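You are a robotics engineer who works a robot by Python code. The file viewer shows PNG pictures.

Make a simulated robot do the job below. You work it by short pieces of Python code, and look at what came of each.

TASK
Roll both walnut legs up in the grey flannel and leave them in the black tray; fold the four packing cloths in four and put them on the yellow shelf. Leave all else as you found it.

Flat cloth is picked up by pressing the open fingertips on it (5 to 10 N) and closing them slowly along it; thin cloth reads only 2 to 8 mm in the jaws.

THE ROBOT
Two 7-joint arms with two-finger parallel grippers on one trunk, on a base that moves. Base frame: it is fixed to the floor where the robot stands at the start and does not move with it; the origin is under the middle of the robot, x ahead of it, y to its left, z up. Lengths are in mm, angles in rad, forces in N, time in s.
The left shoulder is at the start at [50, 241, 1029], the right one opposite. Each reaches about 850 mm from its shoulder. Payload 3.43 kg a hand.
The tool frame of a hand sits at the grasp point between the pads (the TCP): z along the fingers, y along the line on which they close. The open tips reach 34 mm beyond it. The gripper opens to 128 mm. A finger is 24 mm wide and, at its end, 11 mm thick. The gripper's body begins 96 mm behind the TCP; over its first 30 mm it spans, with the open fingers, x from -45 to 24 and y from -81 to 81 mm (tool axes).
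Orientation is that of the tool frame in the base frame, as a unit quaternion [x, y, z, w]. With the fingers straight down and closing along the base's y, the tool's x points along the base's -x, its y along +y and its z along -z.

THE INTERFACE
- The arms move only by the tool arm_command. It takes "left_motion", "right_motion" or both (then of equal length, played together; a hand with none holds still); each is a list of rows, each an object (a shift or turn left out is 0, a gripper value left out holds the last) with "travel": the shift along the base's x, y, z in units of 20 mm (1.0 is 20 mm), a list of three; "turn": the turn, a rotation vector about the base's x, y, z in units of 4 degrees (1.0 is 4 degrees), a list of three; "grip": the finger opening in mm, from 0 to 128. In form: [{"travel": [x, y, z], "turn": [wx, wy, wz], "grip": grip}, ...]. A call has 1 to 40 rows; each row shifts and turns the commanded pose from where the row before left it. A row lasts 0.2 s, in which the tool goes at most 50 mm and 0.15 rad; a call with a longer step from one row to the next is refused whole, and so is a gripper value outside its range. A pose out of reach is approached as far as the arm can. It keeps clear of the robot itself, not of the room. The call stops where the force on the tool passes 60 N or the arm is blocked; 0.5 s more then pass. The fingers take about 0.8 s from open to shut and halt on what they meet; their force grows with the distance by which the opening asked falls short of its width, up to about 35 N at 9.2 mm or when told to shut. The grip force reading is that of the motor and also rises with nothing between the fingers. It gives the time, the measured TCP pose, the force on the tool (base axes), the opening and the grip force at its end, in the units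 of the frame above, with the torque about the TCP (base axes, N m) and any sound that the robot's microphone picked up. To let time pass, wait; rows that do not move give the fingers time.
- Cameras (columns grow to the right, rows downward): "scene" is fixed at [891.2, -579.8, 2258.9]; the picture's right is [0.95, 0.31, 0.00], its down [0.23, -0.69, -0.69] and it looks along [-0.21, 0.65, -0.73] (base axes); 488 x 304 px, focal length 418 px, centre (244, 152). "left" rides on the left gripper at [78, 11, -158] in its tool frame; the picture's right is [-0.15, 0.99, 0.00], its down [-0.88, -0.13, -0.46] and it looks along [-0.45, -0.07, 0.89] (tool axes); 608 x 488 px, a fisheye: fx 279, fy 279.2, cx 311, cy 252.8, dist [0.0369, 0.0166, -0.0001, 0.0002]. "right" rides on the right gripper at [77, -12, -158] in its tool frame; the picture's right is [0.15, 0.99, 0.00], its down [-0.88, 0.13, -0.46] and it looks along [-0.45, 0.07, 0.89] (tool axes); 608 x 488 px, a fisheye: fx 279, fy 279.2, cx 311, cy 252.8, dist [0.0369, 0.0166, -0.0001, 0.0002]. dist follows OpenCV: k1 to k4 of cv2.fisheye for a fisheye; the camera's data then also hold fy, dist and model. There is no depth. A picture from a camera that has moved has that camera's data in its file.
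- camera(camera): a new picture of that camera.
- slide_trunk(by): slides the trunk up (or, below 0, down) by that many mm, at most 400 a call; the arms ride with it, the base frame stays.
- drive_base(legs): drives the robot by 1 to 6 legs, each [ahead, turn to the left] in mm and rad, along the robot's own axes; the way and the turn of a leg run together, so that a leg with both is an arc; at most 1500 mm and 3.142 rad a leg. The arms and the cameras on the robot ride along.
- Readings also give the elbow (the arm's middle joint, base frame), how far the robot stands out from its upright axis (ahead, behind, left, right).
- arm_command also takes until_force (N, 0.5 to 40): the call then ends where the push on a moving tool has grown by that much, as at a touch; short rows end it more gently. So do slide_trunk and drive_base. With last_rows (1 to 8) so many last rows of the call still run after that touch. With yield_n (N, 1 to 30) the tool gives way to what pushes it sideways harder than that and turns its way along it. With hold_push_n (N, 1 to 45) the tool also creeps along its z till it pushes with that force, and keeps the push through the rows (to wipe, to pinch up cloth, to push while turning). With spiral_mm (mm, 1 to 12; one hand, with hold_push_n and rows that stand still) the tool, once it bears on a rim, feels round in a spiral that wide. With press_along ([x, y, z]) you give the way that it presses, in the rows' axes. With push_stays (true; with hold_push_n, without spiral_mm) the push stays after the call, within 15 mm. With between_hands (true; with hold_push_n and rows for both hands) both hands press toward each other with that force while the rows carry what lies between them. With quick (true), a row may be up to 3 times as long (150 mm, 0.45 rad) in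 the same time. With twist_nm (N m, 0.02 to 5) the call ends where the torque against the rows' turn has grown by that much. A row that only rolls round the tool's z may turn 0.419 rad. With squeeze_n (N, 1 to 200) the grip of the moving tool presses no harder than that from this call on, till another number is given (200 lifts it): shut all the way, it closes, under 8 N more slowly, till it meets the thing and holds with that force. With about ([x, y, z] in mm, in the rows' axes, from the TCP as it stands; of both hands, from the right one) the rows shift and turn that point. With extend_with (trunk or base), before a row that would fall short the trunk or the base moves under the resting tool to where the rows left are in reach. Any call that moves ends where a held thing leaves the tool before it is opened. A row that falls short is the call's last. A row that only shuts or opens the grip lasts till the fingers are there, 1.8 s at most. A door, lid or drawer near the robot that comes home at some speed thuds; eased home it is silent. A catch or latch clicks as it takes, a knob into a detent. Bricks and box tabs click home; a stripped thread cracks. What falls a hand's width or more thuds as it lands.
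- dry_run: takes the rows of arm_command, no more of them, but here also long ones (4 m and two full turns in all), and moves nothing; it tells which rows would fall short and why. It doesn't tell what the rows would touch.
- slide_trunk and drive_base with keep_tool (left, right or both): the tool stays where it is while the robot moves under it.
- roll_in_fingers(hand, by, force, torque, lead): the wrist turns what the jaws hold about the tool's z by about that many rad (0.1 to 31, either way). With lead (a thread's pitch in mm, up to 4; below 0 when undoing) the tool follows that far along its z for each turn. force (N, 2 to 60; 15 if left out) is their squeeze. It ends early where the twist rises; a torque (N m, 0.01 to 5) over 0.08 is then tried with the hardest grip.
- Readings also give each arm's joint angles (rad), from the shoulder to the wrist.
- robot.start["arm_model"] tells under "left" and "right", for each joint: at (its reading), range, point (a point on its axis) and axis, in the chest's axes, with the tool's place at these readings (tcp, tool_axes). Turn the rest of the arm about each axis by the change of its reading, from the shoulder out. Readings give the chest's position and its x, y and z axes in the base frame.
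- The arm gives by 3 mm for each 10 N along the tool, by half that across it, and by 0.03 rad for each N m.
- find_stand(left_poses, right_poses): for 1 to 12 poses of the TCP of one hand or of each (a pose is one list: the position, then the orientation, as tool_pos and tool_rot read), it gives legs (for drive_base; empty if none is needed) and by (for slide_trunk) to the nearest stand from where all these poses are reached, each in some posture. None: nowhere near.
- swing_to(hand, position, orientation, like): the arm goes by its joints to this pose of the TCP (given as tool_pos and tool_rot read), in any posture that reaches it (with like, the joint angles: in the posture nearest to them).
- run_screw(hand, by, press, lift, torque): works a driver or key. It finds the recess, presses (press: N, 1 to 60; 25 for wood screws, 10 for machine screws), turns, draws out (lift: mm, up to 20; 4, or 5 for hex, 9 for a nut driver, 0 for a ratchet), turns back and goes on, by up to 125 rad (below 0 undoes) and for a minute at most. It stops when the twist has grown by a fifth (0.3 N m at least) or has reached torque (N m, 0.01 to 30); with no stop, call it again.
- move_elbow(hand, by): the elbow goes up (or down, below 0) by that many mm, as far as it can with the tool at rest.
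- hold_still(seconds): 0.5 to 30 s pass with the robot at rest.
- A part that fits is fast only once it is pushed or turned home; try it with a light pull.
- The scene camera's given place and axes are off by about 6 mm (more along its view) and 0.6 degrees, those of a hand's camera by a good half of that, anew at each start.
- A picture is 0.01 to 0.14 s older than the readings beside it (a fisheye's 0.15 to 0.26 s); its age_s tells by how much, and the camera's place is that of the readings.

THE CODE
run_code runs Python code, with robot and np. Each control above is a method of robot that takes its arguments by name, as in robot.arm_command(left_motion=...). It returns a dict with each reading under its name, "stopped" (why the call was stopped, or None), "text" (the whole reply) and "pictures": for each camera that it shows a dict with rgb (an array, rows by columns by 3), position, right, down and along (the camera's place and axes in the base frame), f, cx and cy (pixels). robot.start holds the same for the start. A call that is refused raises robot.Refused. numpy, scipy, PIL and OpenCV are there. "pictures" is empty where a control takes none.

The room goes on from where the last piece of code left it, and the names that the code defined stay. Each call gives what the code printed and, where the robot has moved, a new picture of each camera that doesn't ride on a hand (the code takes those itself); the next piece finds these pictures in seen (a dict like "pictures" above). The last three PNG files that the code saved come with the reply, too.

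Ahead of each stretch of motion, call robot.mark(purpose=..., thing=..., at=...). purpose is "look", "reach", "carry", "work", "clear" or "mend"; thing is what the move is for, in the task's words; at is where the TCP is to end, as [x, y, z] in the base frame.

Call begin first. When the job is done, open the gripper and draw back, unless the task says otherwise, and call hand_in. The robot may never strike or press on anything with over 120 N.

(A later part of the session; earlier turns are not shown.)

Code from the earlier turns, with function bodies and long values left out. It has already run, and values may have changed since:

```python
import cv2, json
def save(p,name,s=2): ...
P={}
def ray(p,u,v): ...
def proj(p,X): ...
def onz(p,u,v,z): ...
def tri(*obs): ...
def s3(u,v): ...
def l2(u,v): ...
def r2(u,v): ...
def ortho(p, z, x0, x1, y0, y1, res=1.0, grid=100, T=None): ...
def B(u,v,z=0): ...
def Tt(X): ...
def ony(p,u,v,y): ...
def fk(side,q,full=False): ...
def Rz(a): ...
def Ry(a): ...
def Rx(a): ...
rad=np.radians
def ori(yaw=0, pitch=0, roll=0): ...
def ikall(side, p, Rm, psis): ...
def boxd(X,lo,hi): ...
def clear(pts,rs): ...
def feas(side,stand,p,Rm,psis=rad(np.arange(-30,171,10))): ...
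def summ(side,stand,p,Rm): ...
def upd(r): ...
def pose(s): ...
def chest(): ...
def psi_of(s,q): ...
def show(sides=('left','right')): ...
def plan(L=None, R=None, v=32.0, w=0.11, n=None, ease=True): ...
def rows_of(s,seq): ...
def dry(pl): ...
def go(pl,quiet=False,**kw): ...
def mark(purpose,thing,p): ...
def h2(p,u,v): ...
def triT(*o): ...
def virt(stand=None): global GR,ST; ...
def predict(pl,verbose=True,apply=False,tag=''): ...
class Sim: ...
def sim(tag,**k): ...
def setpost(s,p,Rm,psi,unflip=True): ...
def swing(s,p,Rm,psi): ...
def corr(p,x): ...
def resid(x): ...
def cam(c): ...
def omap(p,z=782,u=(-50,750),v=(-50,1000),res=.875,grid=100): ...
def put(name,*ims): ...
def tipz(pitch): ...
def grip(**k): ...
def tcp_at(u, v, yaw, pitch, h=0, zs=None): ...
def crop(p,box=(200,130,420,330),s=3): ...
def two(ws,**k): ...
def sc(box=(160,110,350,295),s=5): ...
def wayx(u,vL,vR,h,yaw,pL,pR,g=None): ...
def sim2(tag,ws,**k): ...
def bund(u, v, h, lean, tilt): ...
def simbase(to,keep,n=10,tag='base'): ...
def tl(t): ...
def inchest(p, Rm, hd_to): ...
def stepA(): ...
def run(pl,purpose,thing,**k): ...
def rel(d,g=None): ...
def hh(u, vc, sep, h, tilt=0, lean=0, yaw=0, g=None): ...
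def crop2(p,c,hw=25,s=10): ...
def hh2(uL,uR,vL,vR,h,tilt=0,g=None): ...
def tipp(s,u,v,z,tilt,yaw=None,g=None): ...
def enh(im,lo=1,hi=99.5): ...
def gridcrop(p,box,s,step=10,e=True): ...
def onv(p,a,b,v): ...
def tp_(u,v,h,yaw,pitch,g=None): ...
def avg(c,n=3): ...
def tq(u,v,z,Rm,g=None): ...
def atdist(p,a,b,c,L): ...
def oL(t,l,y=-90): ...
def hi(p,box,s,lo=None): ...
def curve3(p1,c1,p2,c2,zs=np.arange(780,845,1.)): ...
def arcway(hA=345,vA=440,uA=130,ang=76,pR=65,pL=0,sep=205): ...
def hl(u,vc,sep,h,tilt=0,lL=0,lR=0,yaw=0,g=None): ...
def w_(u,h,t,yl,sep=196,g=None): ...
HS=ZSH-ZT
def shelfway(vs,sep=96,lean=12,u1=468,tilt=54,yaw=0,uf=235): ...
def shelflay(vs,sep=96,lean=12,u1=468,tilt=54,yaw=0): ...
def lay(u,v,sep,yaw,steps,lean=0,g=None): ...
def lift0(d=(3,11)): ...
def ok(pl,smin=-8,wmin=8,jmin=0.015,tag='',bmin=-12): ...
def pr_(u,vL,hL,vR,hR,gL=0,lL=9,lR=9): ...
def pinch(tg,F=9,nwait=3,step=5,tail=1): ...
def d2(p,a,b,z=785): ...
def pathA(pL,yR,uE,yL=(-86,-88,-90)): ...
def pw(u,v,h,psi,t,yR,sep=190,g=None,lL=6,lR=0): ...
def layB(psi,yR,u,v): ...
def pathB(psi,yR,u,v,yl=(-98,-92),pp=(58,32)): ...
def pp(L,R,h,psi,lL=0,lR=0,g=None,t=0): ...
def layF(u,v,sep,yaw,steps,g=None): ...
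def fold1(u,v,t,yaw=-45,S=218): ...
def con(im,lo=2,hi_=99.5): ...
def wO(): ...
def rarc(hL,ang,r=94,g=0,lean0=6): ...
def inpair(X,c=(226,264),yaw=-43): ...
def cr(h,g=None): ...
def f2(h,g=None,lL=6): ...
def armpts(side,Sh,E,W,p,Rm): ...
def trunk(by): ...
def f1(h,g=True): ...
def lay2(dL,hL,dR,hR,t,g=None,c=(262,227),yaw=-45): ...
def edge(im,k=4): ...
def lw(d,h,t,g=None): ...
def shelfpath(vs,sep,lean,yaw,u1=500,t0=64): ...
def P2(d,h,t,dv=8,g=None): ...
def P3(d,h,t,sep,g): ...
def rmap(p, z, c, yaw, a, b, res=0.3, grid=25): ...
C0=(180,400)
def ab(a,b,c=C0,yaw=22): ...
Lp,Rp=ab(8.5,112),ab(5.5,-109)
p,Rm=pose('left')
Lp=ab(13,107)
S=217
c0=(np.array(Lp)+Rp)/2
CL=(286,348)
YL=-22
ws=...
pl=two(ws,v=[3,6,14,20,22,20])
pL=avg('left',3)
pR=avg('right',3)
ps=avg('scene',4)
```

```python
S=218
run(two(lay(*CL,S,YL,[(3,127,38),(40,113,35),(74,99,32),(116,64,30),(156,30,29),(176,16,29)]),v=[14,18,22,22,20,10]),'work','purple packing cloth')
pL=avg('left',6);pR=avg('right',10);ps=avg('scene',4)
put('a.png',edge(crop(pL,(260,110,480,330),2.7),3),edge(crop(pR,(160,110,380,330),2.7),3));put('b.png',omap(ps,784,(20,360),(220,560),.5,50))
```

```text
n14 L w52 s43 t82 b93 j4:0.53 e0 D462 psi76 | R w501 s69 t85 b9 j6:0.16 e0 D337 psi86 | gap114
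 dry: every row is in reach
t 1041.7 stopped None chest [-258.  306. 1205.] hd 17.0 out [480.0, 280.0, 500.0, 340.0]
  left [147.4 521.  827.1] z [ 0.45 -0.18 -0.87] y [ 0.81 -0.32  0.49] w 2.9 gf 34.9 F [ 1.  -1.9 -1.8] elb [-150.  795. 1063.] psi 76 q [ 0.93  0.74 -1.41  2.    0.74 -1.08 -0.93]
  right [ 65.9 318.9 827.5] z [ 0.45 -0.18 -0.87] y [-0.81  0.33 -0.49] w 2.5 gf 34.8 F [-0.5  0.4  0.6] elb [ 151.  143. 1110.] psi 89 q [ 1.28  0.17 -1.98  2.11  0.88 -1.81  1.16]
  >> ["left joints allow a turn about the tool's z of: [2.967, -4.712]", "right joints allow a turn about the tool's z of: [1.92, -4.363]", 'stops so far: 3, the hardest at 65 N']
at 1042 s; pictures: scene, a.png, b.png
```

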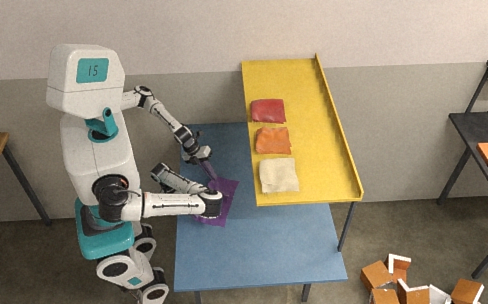

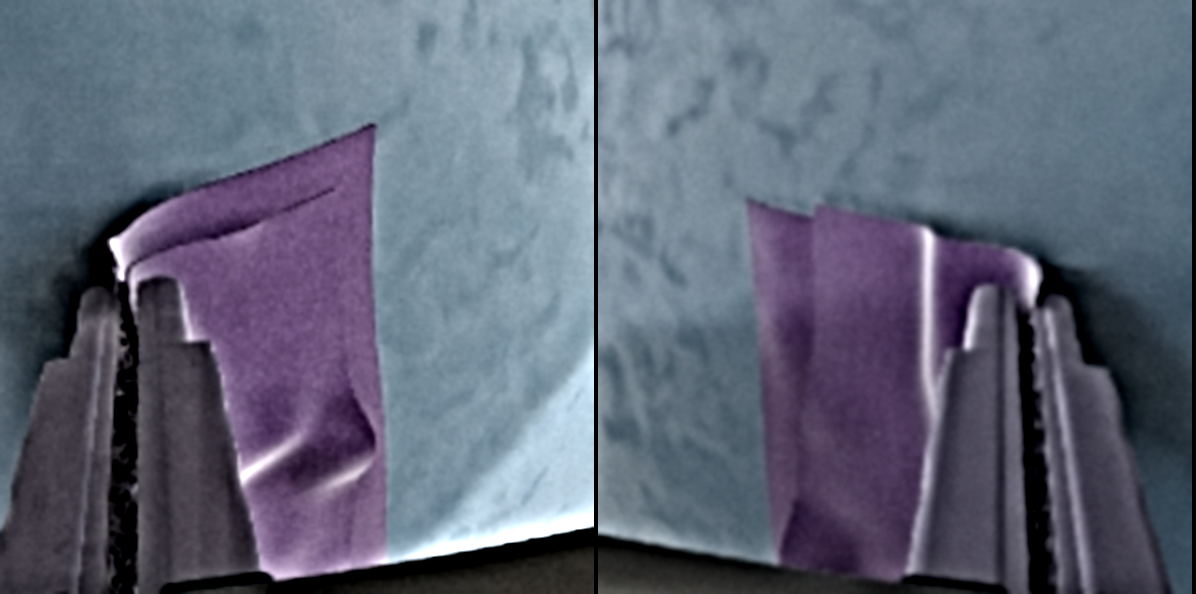

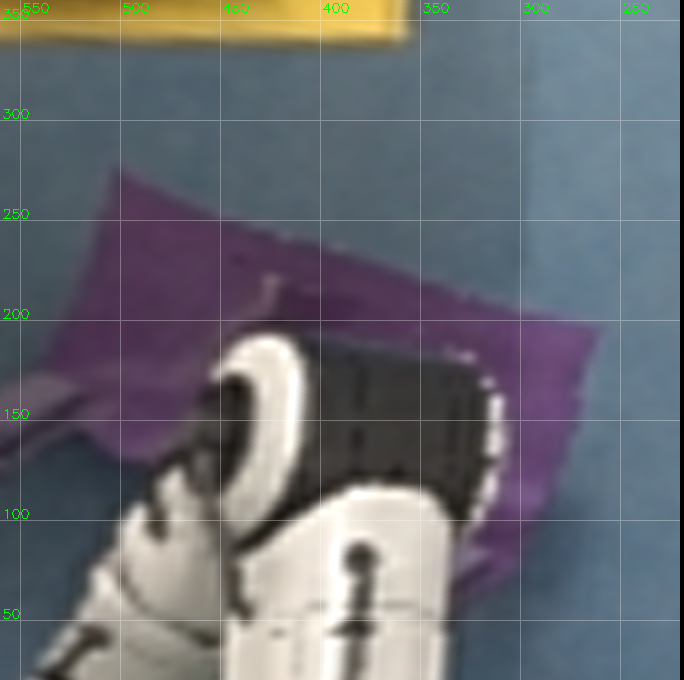

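```python
show()
```

```text
t 1041.7 stopped None chest [-258.  306. 1205.] hd 17.0 out [480.0, 280.0, 500.0, 340.0]
  left [147.4 521.  827.1] z [ 0.45 -0.18 -0.87] y [ 0.81 -0.32  0.49] w 2.9 gf 34.9 F [ 1.  -1.9 -1.8] elb [-150.  795. 1063.] psi 76 q [ 0.93  0.74 -1.41  2.    0.74 -1.08 -0.93]
  right [ 65.9 318.9 827.5] z [ 0.45 -0.18 -0.87] y [-0.81  0.33 -0.49] w 2.5 gf 34.8 F [-0.5  0.4  0.6] elb [ 151.  143. 1110.] psi 89 q [ 1.28  0.17 -1.98  2.11  0.88 -1.81  1.16]
  >> ["left joints allow a turn about the tool's z of: [2.967, -4.712]", "right joints allow a turn about the tool's z of: [1.92, -4.363]", 'stops so far: 3, the hardest at 65 N']
at 1042 s; pictures: none, as the robot has not moved
```

```python
avg('scene',4);avg('left',2);avg('right',2)
from PIL import Image
Image.fromarray(cv2.resize(P['scene']['rgb'],None,fx=2.5,fy=2.5,interpolation=cv2.INTER_CUBIC)).save('s.png')
Image.fromarray(np.hstack([P['left']['rgb'],P['right']['rgb']])).save('h.png')
```

```text
at 1042 s; pictures: s.png, h.png
```

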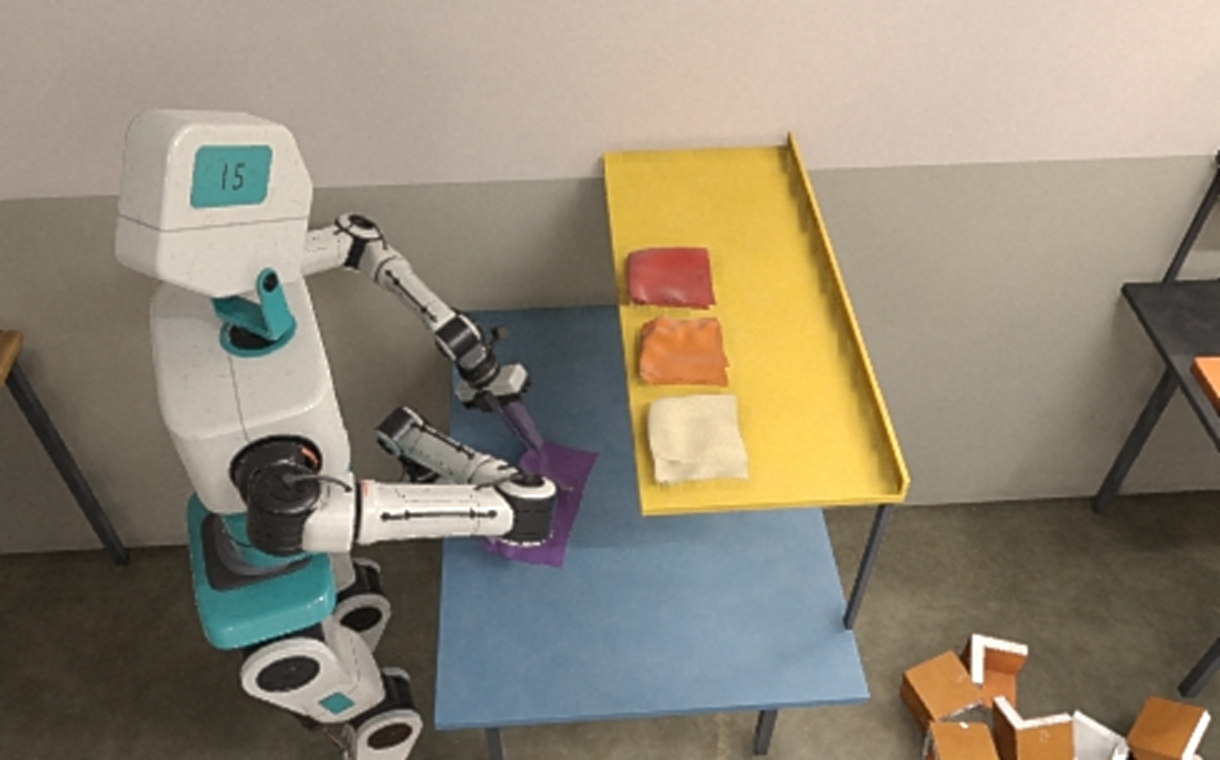

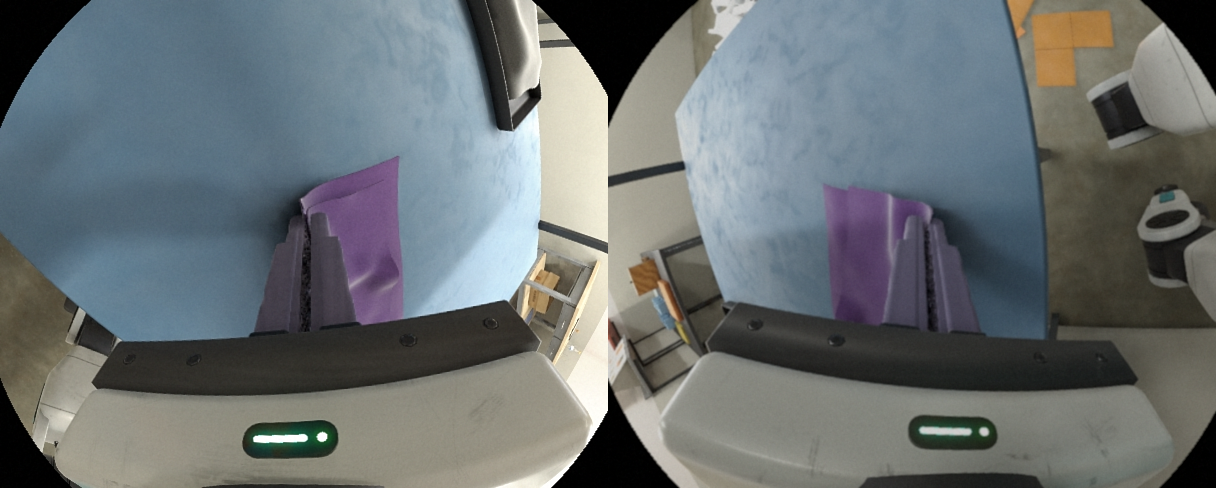

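```python
w1=lay(*CL,S,YL,[(176,18,29),(180,50,22)],g=22)
w2=[hl(165,405,172,84,6,5,4,8,44),hl(176,404,122,58,0,9,2,68,46)]
with Sim():
    pl=two(w1+w2,v=[6,18,30,30]);predict(pl,apply=True)
pl=two(w1+w2,v=[6,18,30,30]);print(len(pl['left']),ok(pl))
```

```text
n19 L w51 s131 t84 b81 j6:0.29 e0 D411 psi59 | R w446 s17 t86 b9 j6:0.20 e0 D487 psi96 | gap57
          n19 L w51 s131 t84 b81 j6:0.29 e0 D411 psi59 | R w446 s17 t86 b9 j6:0.20 e0 D487 psi96 | gap57
 dry: every row is in reach
19 True
at 1042 s; pictures: scene
```

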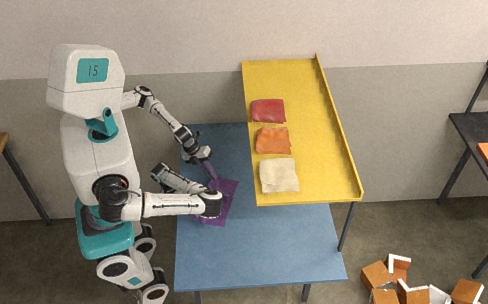

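```python
pl=two(w1+w2,v=[6,18,30,30])
for s in pl: pl[s]=[(*pose(s),22)]+pl[s]
run(pl,'reach','purple packing cloth')
avg('left',3);avg('right',3)
put('m.png',edge(omap(P['left'],783,(40,340),(200,600),.55,50),2),edge(omap(P['right'],783,(40,340),(200,600),.55,50),2))
Image.fromarray(np.hstack([P['left']['rgb'],P['right']['rgb']])).save('h.png')
```

```text
n20 L w50 s131 t82 b81 j6:0.29 e0 D411 psi59 | R w446 s17 t85 b7 j6:0.19 e0 D487 psi96 | gap57
 dry: every row is in reach
t 1046.6 stopped None chest [-258.  306. 1201.] hd 17.0 out [590.0, 280.0, 380.0, 390.0]
  left [114.9 429.4 873.2] z [ 0.14 -0.06 -0.99] y [ 0.37  0.93 -0.  ] w 46.8 gf 0.0 F [ 0.3  0.3 -1.3] elb [ -63.  696. 1033.] psi 59 q [ 0.96  0.3  -1.23  1.89  0.94 -1.73  0.7 ]
  right [232.9 380.7 873.1] z [-0.03  0.01 -1.  ] y [-0.37 -0.93  0.01] w 44.3 gf 0.1 F [ 0.5 -1.3 -1.1] elb [ 169.   94. 1171.] psi 95 q [ 1.48  0.35 -1.74  1.43  1.55 -1.37 -1.37]
  >> ["left joints allow a turn about the tool's z of: [3.84, -2.618]", "right joints allow a turn about the tool's z of: [4.363, -1.571]", 'stops so far: 3, the hardest at 65 N']
at 1047 s; pictures: scene, m.png, h.png
```

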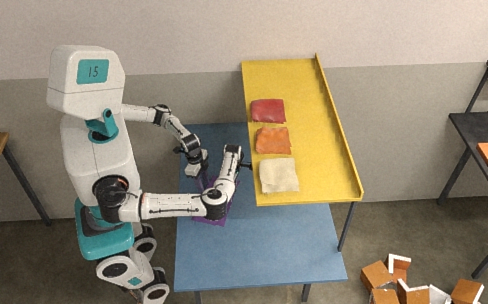

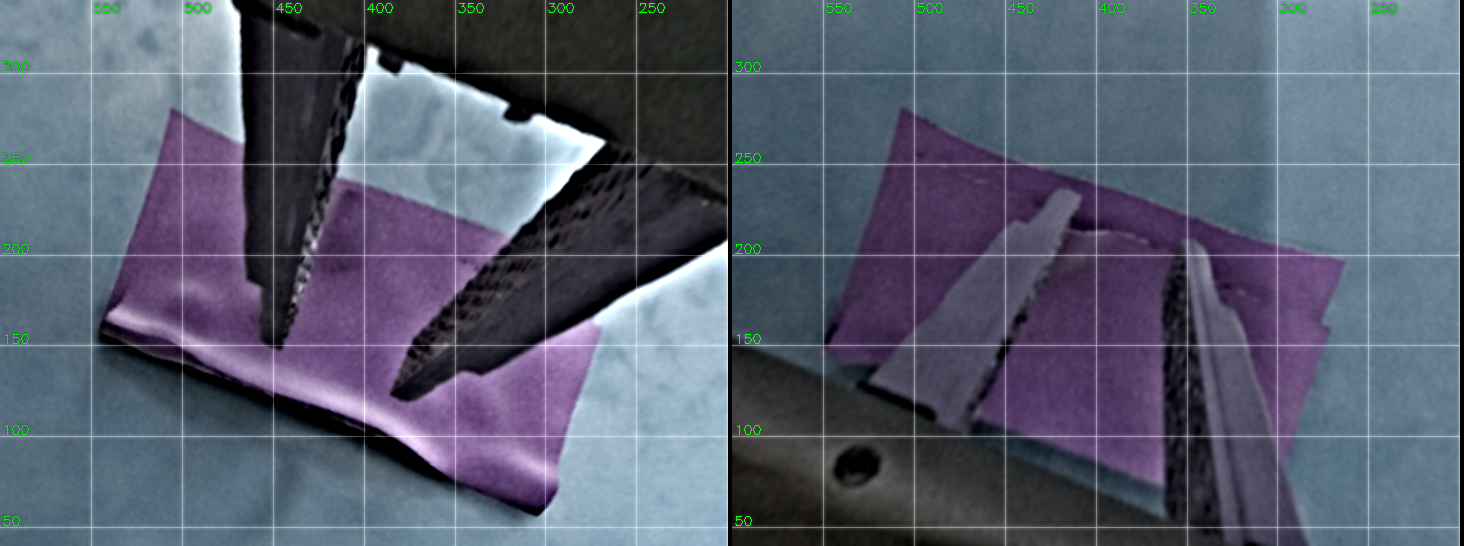

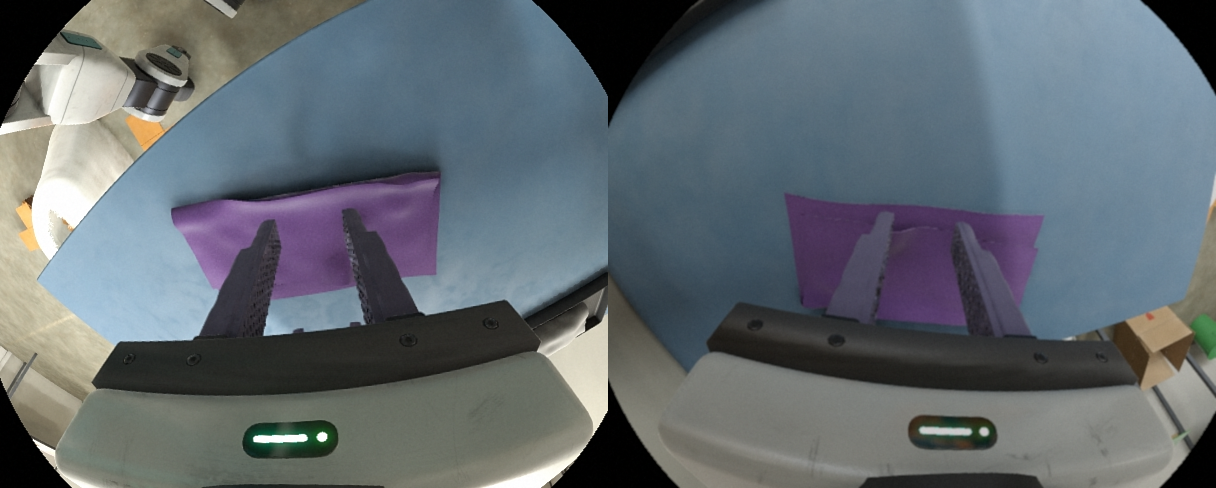

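```python
CP=(170,405);YP=-20
avg('right',6);avg('left',4)
put('m.png',edge(rmap(P['right'],783,CP,YP,(-100,100),(-160,160),.25,20),4))
put('m2.png',edge(rmap(P['left'],786,CP,YP,(-100,100),(-160,160),.25,20),1.5))
put('c.png',con(crop(P['right'],(170,170,450,330),4)))
```

```text
Traceback (most recent call last):
  File "code303", line 3, in <module>
    put('m.png',edge(rmap(P['right'],783,CP,YP,(-100,100),(-160,160),.25,20),4))
                     ~~~~^^^^^^^^^^^^^^^^^^^^^^^^^^^^^^^^^^^^^^^^^^^^^^^^^^^
  File "code293", line 14, in rmap
    y=int((a[1]-x)/res);o[y]=(o[y]*.6+100).astype(np.uint8);cv2.putText(o,str(x),(0,y-2),0,.45,(0,255,0),1)
                              ~^^^
IndexError: index 800 is out of bounds for axis 0 with size 800
at 1047 s; pictures: none, as the robot has not moved
```

```python
put('m.png',edge(rmap(P['right'],783,CP,YP,(-95,100),(-160,160),.25,20),4))
put('m2.png',edge(rmap(P['left'],786,CP,YP,(-95,100),(-160,160),.25,20),1.5))
put('c.png',con(crop(P['right'],(170,170,450,330),4)))
```

```text
at 1047 s; pictures: m.png, m2.png, c.png
```

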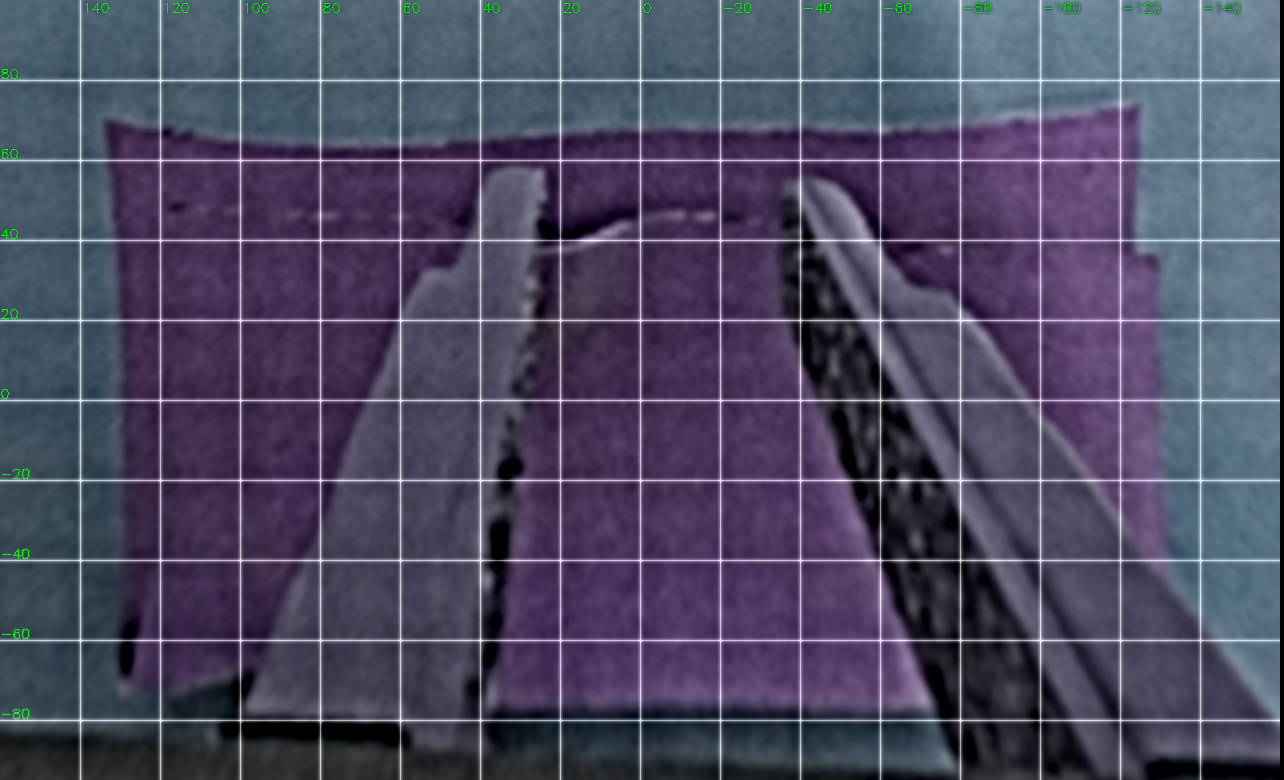

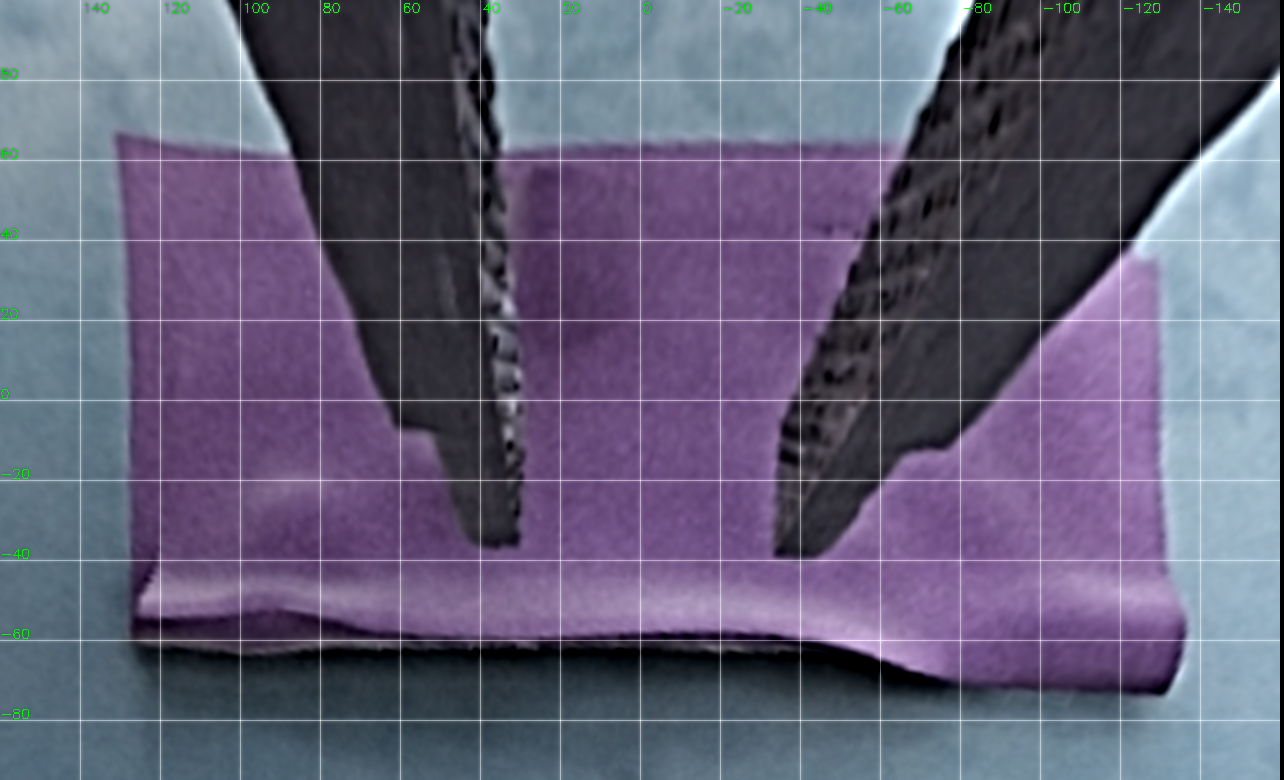

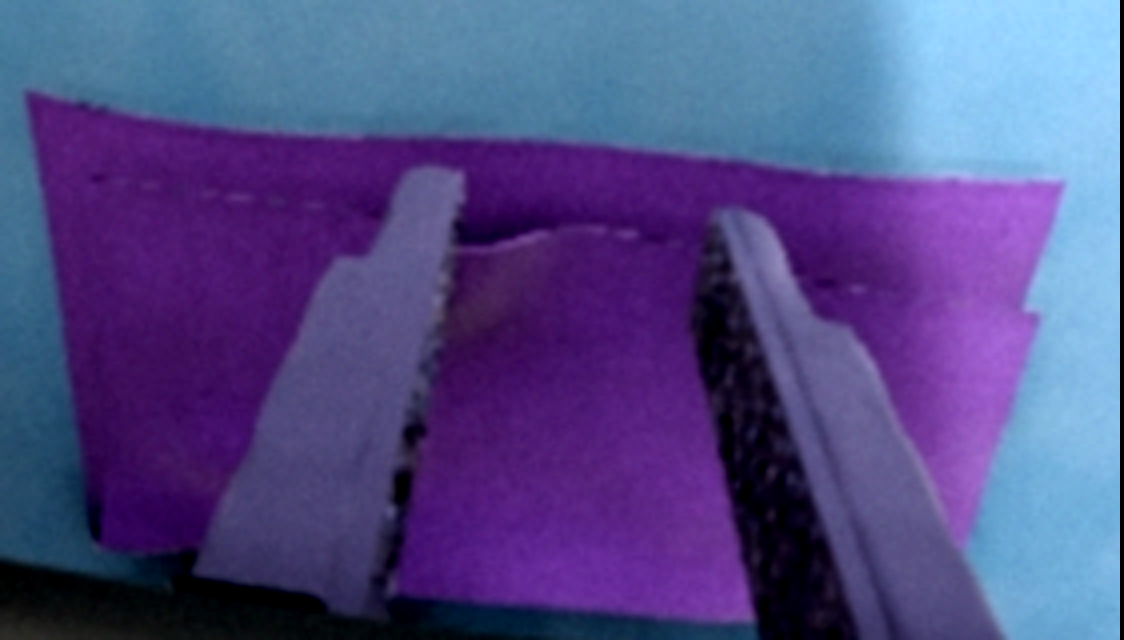

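```python
import linecache
ks=[k for k in linecache.cache if k.startswith('code')]
ks.sort(key=lambda k:int(k[4:]))
print(len(ks),ks[:3],ks[-3:])
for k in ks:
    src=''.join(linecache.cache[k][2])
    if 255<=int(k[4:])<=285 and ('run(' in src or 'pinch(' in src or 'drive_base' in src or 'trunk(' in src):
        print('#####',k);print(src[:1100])
```

```text
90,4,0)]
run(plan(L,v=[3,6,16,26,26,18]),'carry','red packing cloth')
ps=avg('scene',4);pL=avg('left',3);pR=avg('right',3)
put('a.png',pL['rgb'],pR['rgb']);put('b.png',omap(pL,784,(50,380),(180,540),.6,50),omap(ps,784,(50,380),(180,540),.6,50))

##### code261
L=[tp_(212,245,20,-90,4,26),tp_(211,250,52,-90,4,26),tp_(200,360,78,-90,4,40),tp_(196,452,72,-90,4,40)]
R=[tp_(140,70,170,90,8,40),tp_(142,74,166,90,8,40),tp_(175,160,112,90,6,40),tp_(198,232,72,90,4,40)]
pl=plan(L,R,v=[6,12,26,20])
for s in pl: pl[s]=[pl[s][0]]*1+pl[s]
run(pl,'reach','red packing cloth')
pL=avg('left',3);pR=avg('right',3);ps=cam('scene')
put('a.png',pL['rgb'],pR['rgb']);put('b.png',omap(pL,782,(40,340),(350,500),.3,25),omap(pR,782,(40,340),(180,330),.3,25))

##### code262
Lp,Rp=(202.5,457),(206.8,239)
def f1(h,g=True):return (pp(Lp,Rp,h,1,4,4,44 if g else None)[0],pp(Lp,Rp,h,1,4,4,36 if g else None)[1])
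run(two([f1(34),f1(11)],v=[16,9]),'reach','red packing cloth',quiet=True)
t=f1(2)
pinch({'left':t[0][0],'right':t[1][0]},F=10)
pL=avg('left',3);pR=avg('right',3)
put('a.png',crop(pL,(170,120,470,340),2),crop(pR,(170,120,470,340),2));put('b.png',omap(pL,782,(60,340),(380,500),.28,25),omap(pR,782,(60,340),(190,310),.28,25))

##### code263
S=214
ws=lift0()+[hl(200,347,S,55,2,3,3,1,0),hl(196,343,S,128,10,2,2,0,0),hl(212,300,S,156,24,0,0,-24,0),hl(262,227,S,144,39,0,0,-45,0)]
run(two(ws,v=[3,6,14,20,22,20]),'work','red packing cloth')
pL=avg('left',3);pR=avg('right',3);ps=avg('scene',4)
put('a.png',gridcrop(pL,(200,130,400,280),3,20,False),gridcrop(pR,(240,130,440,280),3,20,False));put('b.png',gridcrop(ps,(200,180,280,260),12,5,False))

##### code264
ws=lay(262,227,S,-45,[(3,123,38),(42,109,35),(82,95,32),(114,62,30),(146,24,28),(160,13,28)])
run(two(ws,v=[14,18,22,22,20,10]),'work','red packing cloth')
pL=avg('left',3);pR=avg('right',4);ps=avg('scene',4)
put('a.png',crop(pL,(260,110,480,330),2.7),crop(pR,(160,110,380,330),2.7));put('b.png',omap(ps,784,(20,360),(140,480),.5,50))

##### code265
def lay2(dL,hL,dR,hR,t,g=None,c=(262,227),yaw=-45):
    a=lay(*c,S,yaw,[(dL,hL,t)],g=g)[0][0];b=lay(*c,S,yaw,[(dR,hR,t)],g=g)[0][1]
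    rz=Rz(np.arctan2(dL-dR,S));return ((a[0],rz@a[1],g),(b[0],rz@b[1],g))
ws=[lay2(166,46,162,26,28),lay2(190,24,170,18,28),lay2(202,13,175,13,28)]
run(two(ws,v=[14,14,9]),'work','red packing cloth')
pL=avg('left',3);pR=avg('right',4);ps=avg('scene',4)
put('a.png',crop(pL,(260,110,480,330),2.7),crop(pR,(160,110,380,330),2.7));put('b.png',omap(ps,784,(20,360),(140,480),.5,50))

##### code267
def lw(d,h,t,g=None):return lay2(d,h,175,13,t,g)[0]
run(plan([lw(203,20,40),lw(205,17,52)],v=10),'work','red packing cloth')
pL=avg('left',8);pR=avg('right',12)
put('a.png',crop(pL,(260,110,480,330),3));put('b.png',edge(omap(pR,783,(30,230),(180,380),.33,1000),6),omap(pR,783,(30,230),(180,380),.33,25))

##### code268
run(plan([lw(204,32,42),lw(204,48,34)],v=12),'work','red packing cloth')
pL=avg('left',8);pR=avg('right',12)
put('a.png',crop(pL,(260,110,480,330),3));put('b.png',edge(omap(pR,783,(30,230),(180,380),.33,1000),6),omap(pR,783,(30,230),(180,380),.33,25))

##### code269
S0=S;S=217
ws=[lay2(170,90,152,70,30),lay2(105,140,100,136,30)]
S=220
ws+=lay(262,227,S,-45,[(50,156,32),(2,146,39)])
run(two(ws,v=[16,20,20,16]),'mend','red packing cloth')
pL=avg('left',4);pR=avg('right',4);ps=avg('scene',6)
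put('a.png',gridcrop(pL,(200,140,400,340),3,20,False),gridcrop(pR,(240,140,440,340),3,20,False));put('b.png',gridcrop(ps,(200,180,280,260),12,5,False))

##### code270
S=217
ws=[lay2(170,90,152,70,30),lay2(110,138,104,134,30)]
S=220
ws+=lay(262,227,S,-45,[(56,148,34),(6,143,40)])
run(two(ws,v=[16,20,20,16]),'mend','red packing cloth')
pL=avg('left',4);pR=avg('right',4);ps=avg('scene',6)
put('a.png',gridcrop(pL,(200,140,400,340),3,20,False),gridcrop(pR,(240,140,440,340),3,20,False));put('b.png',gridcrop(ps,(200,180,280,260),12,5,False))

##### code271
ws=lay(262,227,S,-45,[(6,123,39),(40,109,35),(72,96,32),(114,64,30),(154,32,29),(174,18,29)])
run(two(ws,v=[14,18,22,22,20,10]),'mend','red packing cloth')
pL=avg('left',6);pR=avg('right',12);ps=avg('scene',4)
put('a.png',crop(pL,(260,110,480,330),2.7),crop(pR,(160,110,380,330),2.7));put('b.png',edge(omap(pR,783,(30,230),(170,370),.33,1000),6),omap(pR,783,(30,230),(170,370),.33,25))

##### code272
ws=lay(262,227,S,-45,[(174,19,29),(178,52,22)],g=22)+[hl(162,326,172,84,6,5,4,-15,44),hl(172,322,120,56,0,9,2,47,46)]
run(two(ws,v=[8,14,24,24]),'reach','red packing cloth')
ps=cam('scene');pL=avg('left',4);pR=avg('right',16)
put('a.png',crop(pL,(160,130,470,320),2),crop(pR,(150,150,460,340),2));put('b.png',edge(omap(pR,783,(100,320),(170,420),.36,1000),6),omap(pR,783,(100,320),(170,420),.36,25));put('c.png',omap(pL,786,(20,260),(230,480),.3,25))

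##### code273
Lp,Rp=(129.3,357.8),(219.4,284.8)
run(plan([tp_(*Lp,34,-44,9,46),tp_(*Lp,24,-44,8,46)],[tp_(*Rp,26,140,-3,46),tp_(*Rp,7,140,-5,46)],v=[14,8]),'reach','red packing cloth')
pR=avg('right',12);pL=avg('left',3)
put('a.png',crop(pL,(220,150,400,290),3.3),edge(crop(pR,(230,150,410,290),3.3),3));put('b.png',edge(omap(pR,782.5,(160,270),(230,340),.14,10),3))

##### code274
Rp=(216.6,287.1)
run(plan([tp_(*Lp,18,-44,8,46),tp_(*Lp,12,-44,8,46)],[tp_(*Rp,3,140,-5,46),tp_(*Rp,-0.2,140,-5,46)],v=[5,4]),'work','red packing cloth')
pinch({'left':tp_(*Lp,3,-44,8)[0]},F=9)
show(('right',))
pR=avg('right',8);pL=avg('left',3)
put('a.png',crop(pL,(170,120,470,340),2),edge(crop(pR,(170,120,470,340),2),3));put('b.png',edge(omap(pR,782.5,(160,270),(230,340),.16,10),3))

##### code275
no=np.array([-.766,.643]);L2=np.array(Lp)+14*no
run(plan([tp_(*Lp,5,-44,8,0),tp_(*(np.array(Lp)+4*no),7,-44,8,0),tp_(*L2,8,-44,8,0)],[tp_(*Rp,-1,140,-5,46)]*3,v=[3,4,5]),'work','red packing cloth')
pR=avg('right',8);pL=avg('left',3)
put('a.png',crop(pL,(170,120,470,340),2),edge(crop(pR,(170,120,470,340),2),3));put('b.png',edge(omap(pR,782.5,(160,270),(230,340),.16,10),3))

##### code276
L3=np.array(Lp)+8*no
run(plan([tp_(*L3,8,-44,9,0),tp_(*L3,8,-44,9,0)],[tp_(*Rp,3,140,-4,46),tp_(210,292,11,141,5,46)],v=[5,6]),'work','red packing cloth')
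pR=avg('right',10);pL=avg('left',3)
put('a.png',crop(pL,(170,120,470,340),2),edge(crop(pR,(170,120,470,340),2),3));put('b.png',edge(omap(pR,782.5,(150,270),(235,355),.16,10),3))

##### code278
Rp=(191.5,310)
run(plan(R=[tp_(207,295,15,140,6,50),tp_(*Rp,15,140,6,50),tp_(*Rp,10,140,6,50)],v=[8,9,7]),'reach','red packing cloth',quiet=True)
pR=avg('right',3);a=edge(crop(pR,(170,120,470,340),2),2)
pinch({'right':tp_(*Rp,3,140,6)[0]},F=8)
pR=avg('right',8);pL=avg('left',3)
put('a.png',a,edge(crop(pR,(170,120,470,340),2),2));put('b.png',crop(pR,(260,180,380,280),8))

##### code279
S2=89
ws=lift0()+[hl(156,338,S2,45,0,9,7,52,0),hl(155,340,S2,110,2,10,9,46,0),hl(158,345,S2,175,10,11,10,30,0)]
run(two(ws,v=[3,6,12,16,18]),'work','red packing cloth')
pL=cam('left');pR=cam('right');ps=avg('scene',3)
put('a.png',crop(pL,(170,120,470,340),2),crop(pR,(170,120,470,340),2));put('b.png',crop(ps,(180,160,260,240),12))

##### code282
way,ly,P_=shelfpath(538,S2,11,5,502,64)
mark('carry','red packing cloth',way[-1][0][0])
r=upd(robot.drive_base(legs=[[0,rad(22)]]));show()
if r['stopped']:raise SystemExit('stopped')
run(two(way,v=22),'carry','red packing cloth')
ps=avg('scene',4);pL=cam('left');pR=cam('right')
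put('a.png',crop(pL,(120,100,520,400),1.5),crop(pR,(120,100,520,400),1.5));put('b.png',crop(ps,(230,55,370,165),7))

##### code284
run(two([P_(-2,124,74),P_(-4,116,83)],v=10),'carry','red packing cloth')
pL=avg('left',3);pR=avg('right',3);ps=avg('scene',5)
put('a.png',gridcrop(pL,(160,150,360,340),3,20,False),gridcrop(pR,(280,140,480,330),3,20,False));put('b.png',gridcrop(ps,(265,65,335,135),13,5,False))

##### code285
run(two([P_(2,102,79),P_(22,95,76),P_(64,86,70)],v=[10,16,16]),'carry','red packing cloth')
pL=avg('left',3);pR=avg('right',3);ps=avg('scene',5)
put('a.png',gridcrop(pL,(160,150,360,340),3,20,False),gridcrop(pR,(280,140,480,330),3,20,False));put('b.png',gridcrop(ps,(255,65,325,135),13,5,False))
at 1047 s; pictures: none, as the robot has not moved
```

```python
Lp=ab(-54,1.5,CP,YP);Rp=ab(56,1.5,CP,YP);print(Lp,Rp)
def f2(h,hL=None,g=46):return (tp_(*Lp,h if hL is None else hL,-20,9,g),tp_(*Rp,h,160,2,g))
run(two([f2(30,36),f2(10,20)],v=[14,8]),'reach','purple packing cloth')
pL=avg('left',3);pR=avg('right',8)
put('a.png',crop(pL,(220,150,400,290),3.3),edge(crop(pR,(230,150,410,290),3.3),3))
put('b.png',edge(rmap(pR,782.5,CP,YP,(5,90),(-60,60),.15,10),3))
```

```text
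(np.float64(119.76962869254945), np.float64(424.87862667076496)) (np.float64(223.13581697899937), np.float64(387.2564109049414))
          n7 L w149 s175 t131 b79 j6:0.28 e0 D401 psi58 | R w439 s23 t121 b90 j6:0.65 e0 D495 psi96 | gap45
 dry: every row is in reach
t 1048.4 stopped None chest [-258.  306. 1201.] hd 17.0 out [580.0, 280.0, 380.0, 380.0]
  left [115.  426.8 833.8] z [ 0.14 -0.05 -0.99] y [ 0.35  0.94 -0.  ] w 46.8 gf 0.0 F [ 0.8  0.9 -1.7] elb [ -73.  692. 1018.] psi 58 q [ 0.9   0.3  -1.28  1.84  0.86 -1.66  0.71]
  right [224.9 386.9 824.9] z [-0.03  0.01 -1.  ] y [-0.35 -0.94 -0.  ] w 44.3 gf 0.1 F [ 1.2 -0.8  0.5] elb [ 165.  103. 1144.] psi 95 q [ 1.39  0.31 -1.76  1.38  1.48 -1.29 -1.4 ]
  >> ["left joints allow a turn about the tool's z of: [4.014, -2.967]", "right joints allow a turn about the tool's z of: [4.363, -1.571]", 'stops so far: 3, the hardest at 65 N']
at 1048 s; pictures: scene, a.png, b.png
```

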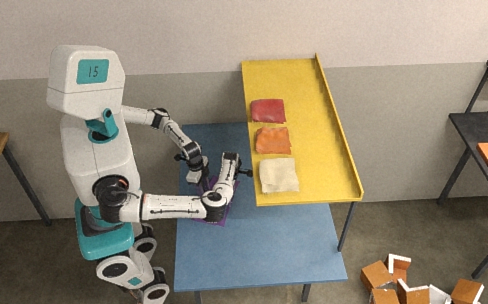

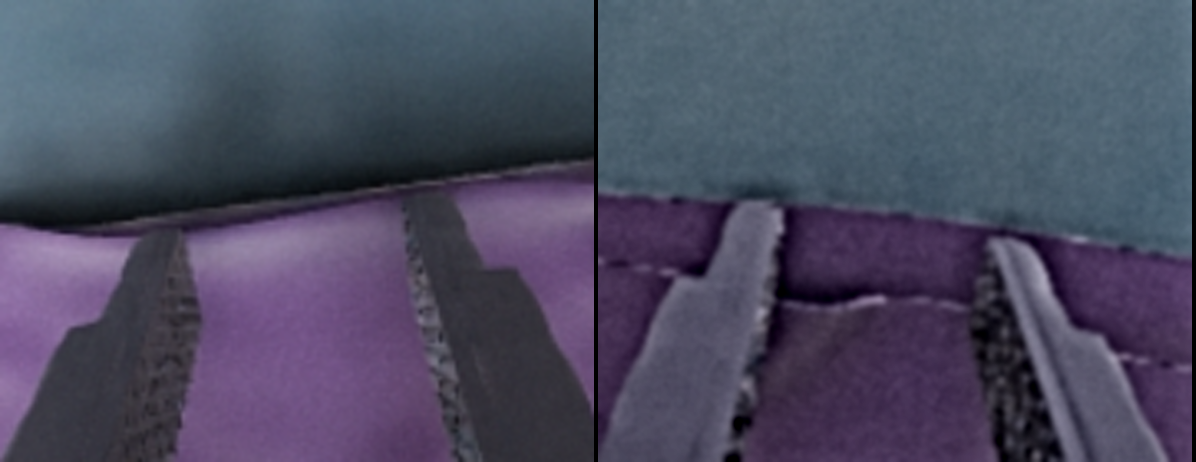

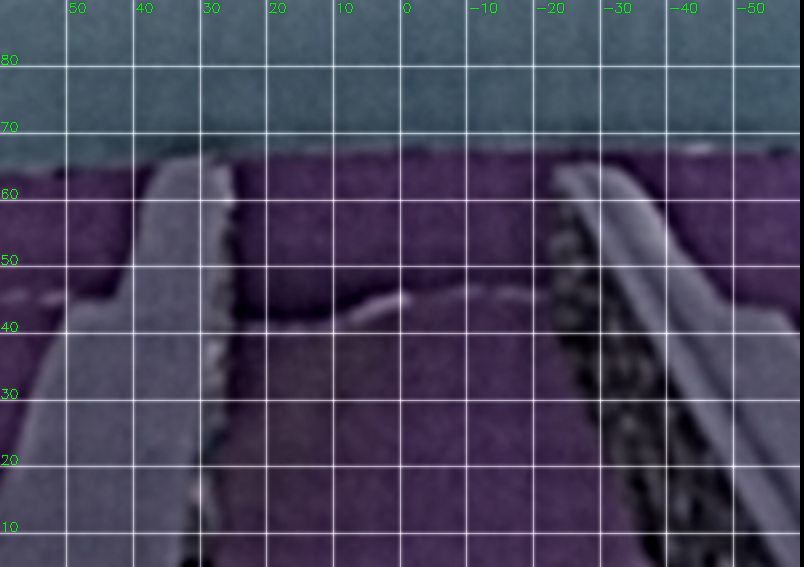

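```python
Rp=ab(57,1.5,CP,YP);Lp=ab(-55,1.5,CP,YP)
t=f2(2,3)
mark('reach','purple packing cloth',t[0][0])
pinch({'left':t[0][0],'right':t[1][0]},F=10)
pL=avg('left',3);pR=avg('right',6)
put('a.png',crop(pL,(170,120,470,340),2),edge(crop(pR,(170,120,470,340),2),2))
put('b.png',edge(rmap(pR,782.5,CP,YP,(-95,100),(-160,160),.3,20),3))
```

```text
t 1057.8 stopped None chest [-260.  305. 1201.] hd 17.0 out [580.0, 280.0, 380.0, 380.0]
  left [113.9 424.6 816.7] z [ 0.16 -0.06 -0.99] y [ 0.34  0.94 -0.  ] w 4.3 gf 7.4 F [ 2.9 -1.8  9.2] elb [ -81.  691. 1010.] psi 58 q [ 0.86  0.31 -1.3   1.82  0.82 -1.61  0.7 ]
  right [224.4 387.8 816. ] z [-0.03  0.02 -1.  ] y [-0.35 -0.94 -0.01] w 4.3 gf 5.5 F [0.  0.  9.9] elb [ 163.  104. 1137.] psi 94 q [ 1.37  0.31 -1.76  1.37  1.46 -1.27 -1.4 ]
  >> ["left joints allow a turn about the tool's z of: [4.014, -2.967]", "right joints allow a turn about the tool's z of: [4.363, -1.571]", 'stops so far: 3, the hardest at 65 N']
at 1058 s; pictures: scene, a.png, b.png
```

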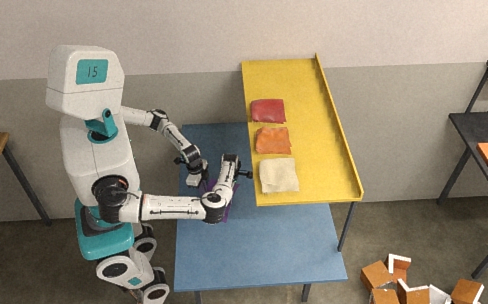

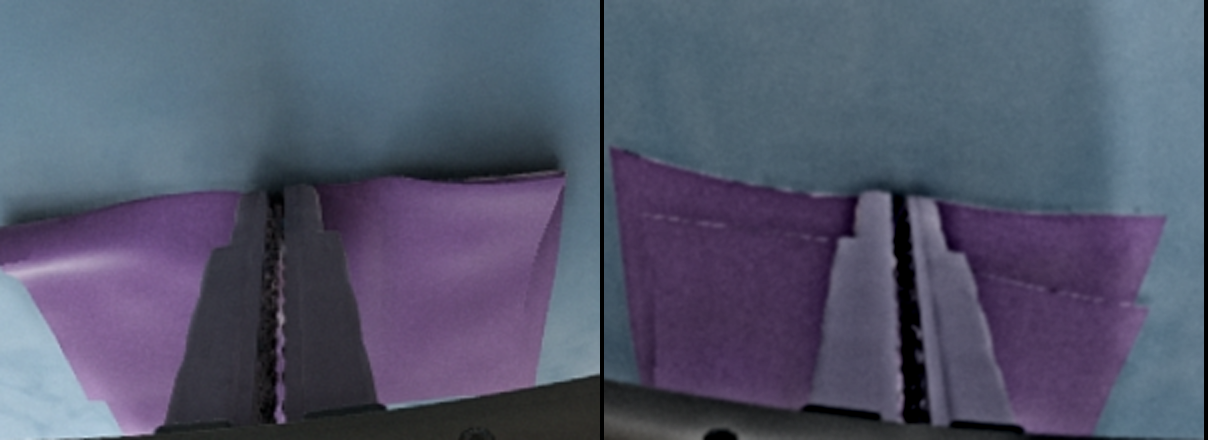

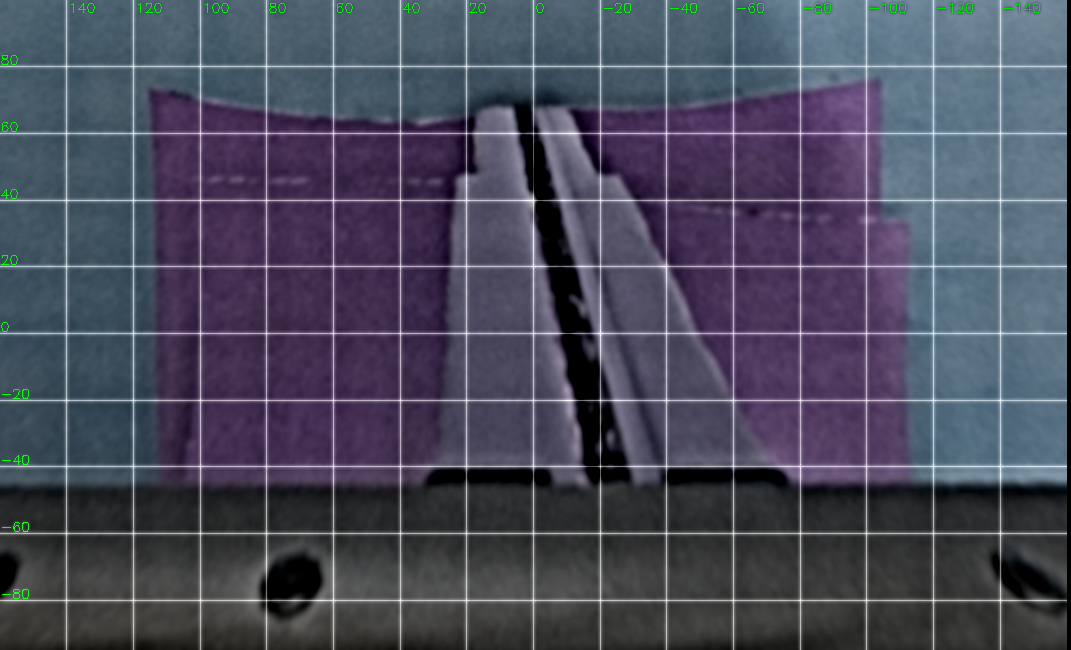

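```python
S2=110
def mkP(u1,v1,yaw,sep=S2):
    c,s=np.cos(rad(yaw)),np.sin(rad(yaw))
    return lambda d,h,t,lL,lR,g=None,sp=0:hl(u1-d*c,v1-d*s,sep+sp,HS+h,t,lL,lR,yaw,g)
wl=lift0()+[hl(166,408,S2,45,0,9,3,69,0),hl(152,412,S2,105,2,9,6,58,0),hl(150,420,S2,170,10,8,8,36,0)]
for hd,yaw,u1,v1,t0,lL,lR in((25,10,490,712,74,-8,20),(25,10,495,712,74,-8,26),(27,12,492,718,76,-6,22),(23,8,492,708,76,-8,24),(25,6,492,704,76,-10,26)):
  with Sim():
    print('heading',hd,'yaw',yaw,u1,v1,t0,lL,lR)
    predict(two(wl,v=[3,6,12,16,18]),apply=True,tag='lift')
    virt((-258,306,hd,1232));predict(plan([(*pose('left'),0)],[(*pose('right'),0)]),tag='turned');print('  ',pose('left')[0].round(),pose('right')[0].round())
    Q=mkP(u1,v1,yaw)
    way=[Q(300,-20,30,2,12),Q(270,128,44,0,14),Q(130,138,60,lL/2,(lR+14)/2),Q(0,120,t0,lL,lR)]
    ly=[Q(2,102,t0,lL,lR),Q(22,95,t0-1,lL,lR),Q(64,86,70,lL/2,lR-5),Q(104,58,62,0,16),Q(140,29,57,2,14),Q(150,20,56,2,14)]
    predict(two(way,v=22),apply=True,tag='way');predict(two(ly,v=14),apply=True,tag='lay');print('  ',[(x[0]+34*x[1][:,2]).round() for x in ly[-1]])
    predict(two([Q(180,37,56,2,14),Q(236,64,52,2,14)],v=14),apply=True,tag='off')
```

```text
heading 25 yaw 10 490 712 74 -8 20
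 lift     n15 L w119 s138 t114 b78 j6:0.13 e0 D406 psi65 | R w440 s21 t113 b90 j4:0.60 e0 D497 psi91 | gap46
 turned   n2 L w92 s163 t297 b97 j6:0.13 e0 D351 psi65 | R w431 s42 t299 b123 j4:0.60 e0 D384 psi91 | gap58
   [  86.  515. 1014.] [ 169.  429. 1014.]
 way      n33 L w22 s72 t302 b73 j6:0.14 e0 D579 psi64 | R w283 s46 t302 b45 j2:0.40 e0 D580 psi103 | gap47
 lay      n15 L w41 s49 t377 b75 j2:0.56 e0 D577 psi65 | R w282 s48 t401 b51 j2:0.41 e0 D578 psi104 | gap45
   [array([ 333.,  740., 1182.]), array([ 352.,  632., 1182.])]
 off      n9 L w19 s104 t378 b126 j6:0.59 e0 D463 psi65 | R w290 s82 t404 b55 j2:0.47 e0 D502 psi105 | gap58
heading 25 yaw 10 495 712 74 -8 26
 lift     n15 L w119 s138 t114 b78 j6:0.13 e0 D406 psi65 | R w440 s21 t113 b90 j4:0.60 e0 D497 psi91 | gap46
 turned   n2 L w92 s163 t297 b97 j6:0.13 e0 D351 psi65 | R w431 s42 t299 b123 j4:0.60 e0 D384 psi91 | gap58
   [  86.  515. 1014.] [ 169.  429. 1014.]
 way      n33 L w24 s72 t302 b70 j6:0.14 e0 D584 psi64 | R w296 s45 t302 b45 j2:0.42 e0 D577 psi99 | gap52
 lay      n15 L w43 s49 t377 b72 j2:0.54 e0 D582 psi65 | R w287 s47 t401 b60 j2:0.48 e0 D575 psi102 | gap58
   [array([ 338.,  740., 1182.]), array([ 357.,  632., 1182.])]
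 off      n9 L w21 s100 t378 b124 j6:0.60 e0 D468 psi65 | R w290 s78 t404 b56 j2:0.48 e0 D504 psi102 | gap58
heading 27 yaw 12 492 718 76 -6 22
 lift     n15 L w119 s138 t114 b78 j6:0.13 e0 D406 psi65 | R w440 s21 t113 b90 j4:0.60 e0 D497 psi91 | gap46
 turned   n2 L w87 s172 t299 b97 j6:0.13 e0 D351 psi65 | R w415 s44 t299 b123 j4:0.60 e0 D384 psi91 | gap58
   [  78.  527. 1014.] [ 164.  444. 1014.]
 way      n32 L w29 s67 t302 b67 j6:0.14 e0 D585 psi64 | R w286 s47 t302 b55 j6:0.44 e0 D571 psi101 | gap52
 lay      n15 L w49 s45 t379 b68 j2:0.51 e0 D583 psi66 | R w286 s43 t401 b64 j2:0.51 e0 D569 psi101 | gap53
   [array([ 334.,  741., 1182.]), array([ 357.,  633., 1182.])]
 off      n9 L w27 s102 t381 b119 j6:0.58 e0 D471 psi66 | R w292 s76 t404 b66 j6:0.53 e0 D493 psi102 | gap58
heading 23 yaw 8 492 708 76 -8 24
 lift     n15 L w119 s138 t114 b78 j6:0.13 e0 D406 psi65 | R w440 s21 t113 b90 j4:0.60 e0 D497 psi91 | gap46
 turned   n2 L w98 s155 t293 b97 j6:0.13 e0 D351 psi65 | R w447 s41 t299 b123 j4:0.60 e0 D384 psi91 | gap58
   [  93.  503. 1014.] [ 173.  414. 1014.]
 way      n33 L w16 s66 t297 b83 j6:0.14 e0 D569 psi62 | R w292 s45 t301 b33 j2:0.34 e0 D579 psi103 | gap52
 lay      n15 L w36 s44 t371 b84 j2:0.64 e0 D567 psi65 | R w284 s43 t401 b49 j2:0.40 e0 D577 psi104 | gap56
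   [array([ 336.,  742., 1182.]), array([ 351.,  633., 1182.])]
 off      n9 L w14 s102 t374 b131 j6:0.60 e0 D460 psi64 | R w286 s84 t404 b44 j2:0.39 e0 D514 psi105 | gap58
heading 25 yaw 6 492 704 76 -10 26
 lift     n15 L w119 s138 t114 b78 j6:0.13 e0 D406 psi65 | R w440 s21 t113 b90 j4:0.60 e0 D497 psi91 | gap46
 turned   n2 L w92 s163 t297 b97 j6:0.13 e0 D351 psi65 | R w431 s42 t299 b123 j4:0.60 e0 D384 psi91 | gap58
   [  86.  515. 1014.] [ 169.  429. 1014.]
 way      n33 L w19 s66 t301 b74 j6:0.14 e0 D578 psi62 | R w285 s46 t301 b33 j2:0.34 e0 D566 psi104 | gap51
 lay      n15 L w40 s44 t375 b75 j2:0.56 e0 D576 psi64 | R w280 s42 t401 b52 j2:0.42 e0 D564 psi105 | gap57
   [array([ 337.,  743., 1182.]), array([ 349.,  634., 1182.])]
 off      n9 L w16 s102 t377 b126 j6:0.64 e0 D473 psi64 | R w282 s88 t404 b45 j2:0.40 e0 D511 psi105 | gap58
at 1058 s; pictures: none, as the robot has not moved
```

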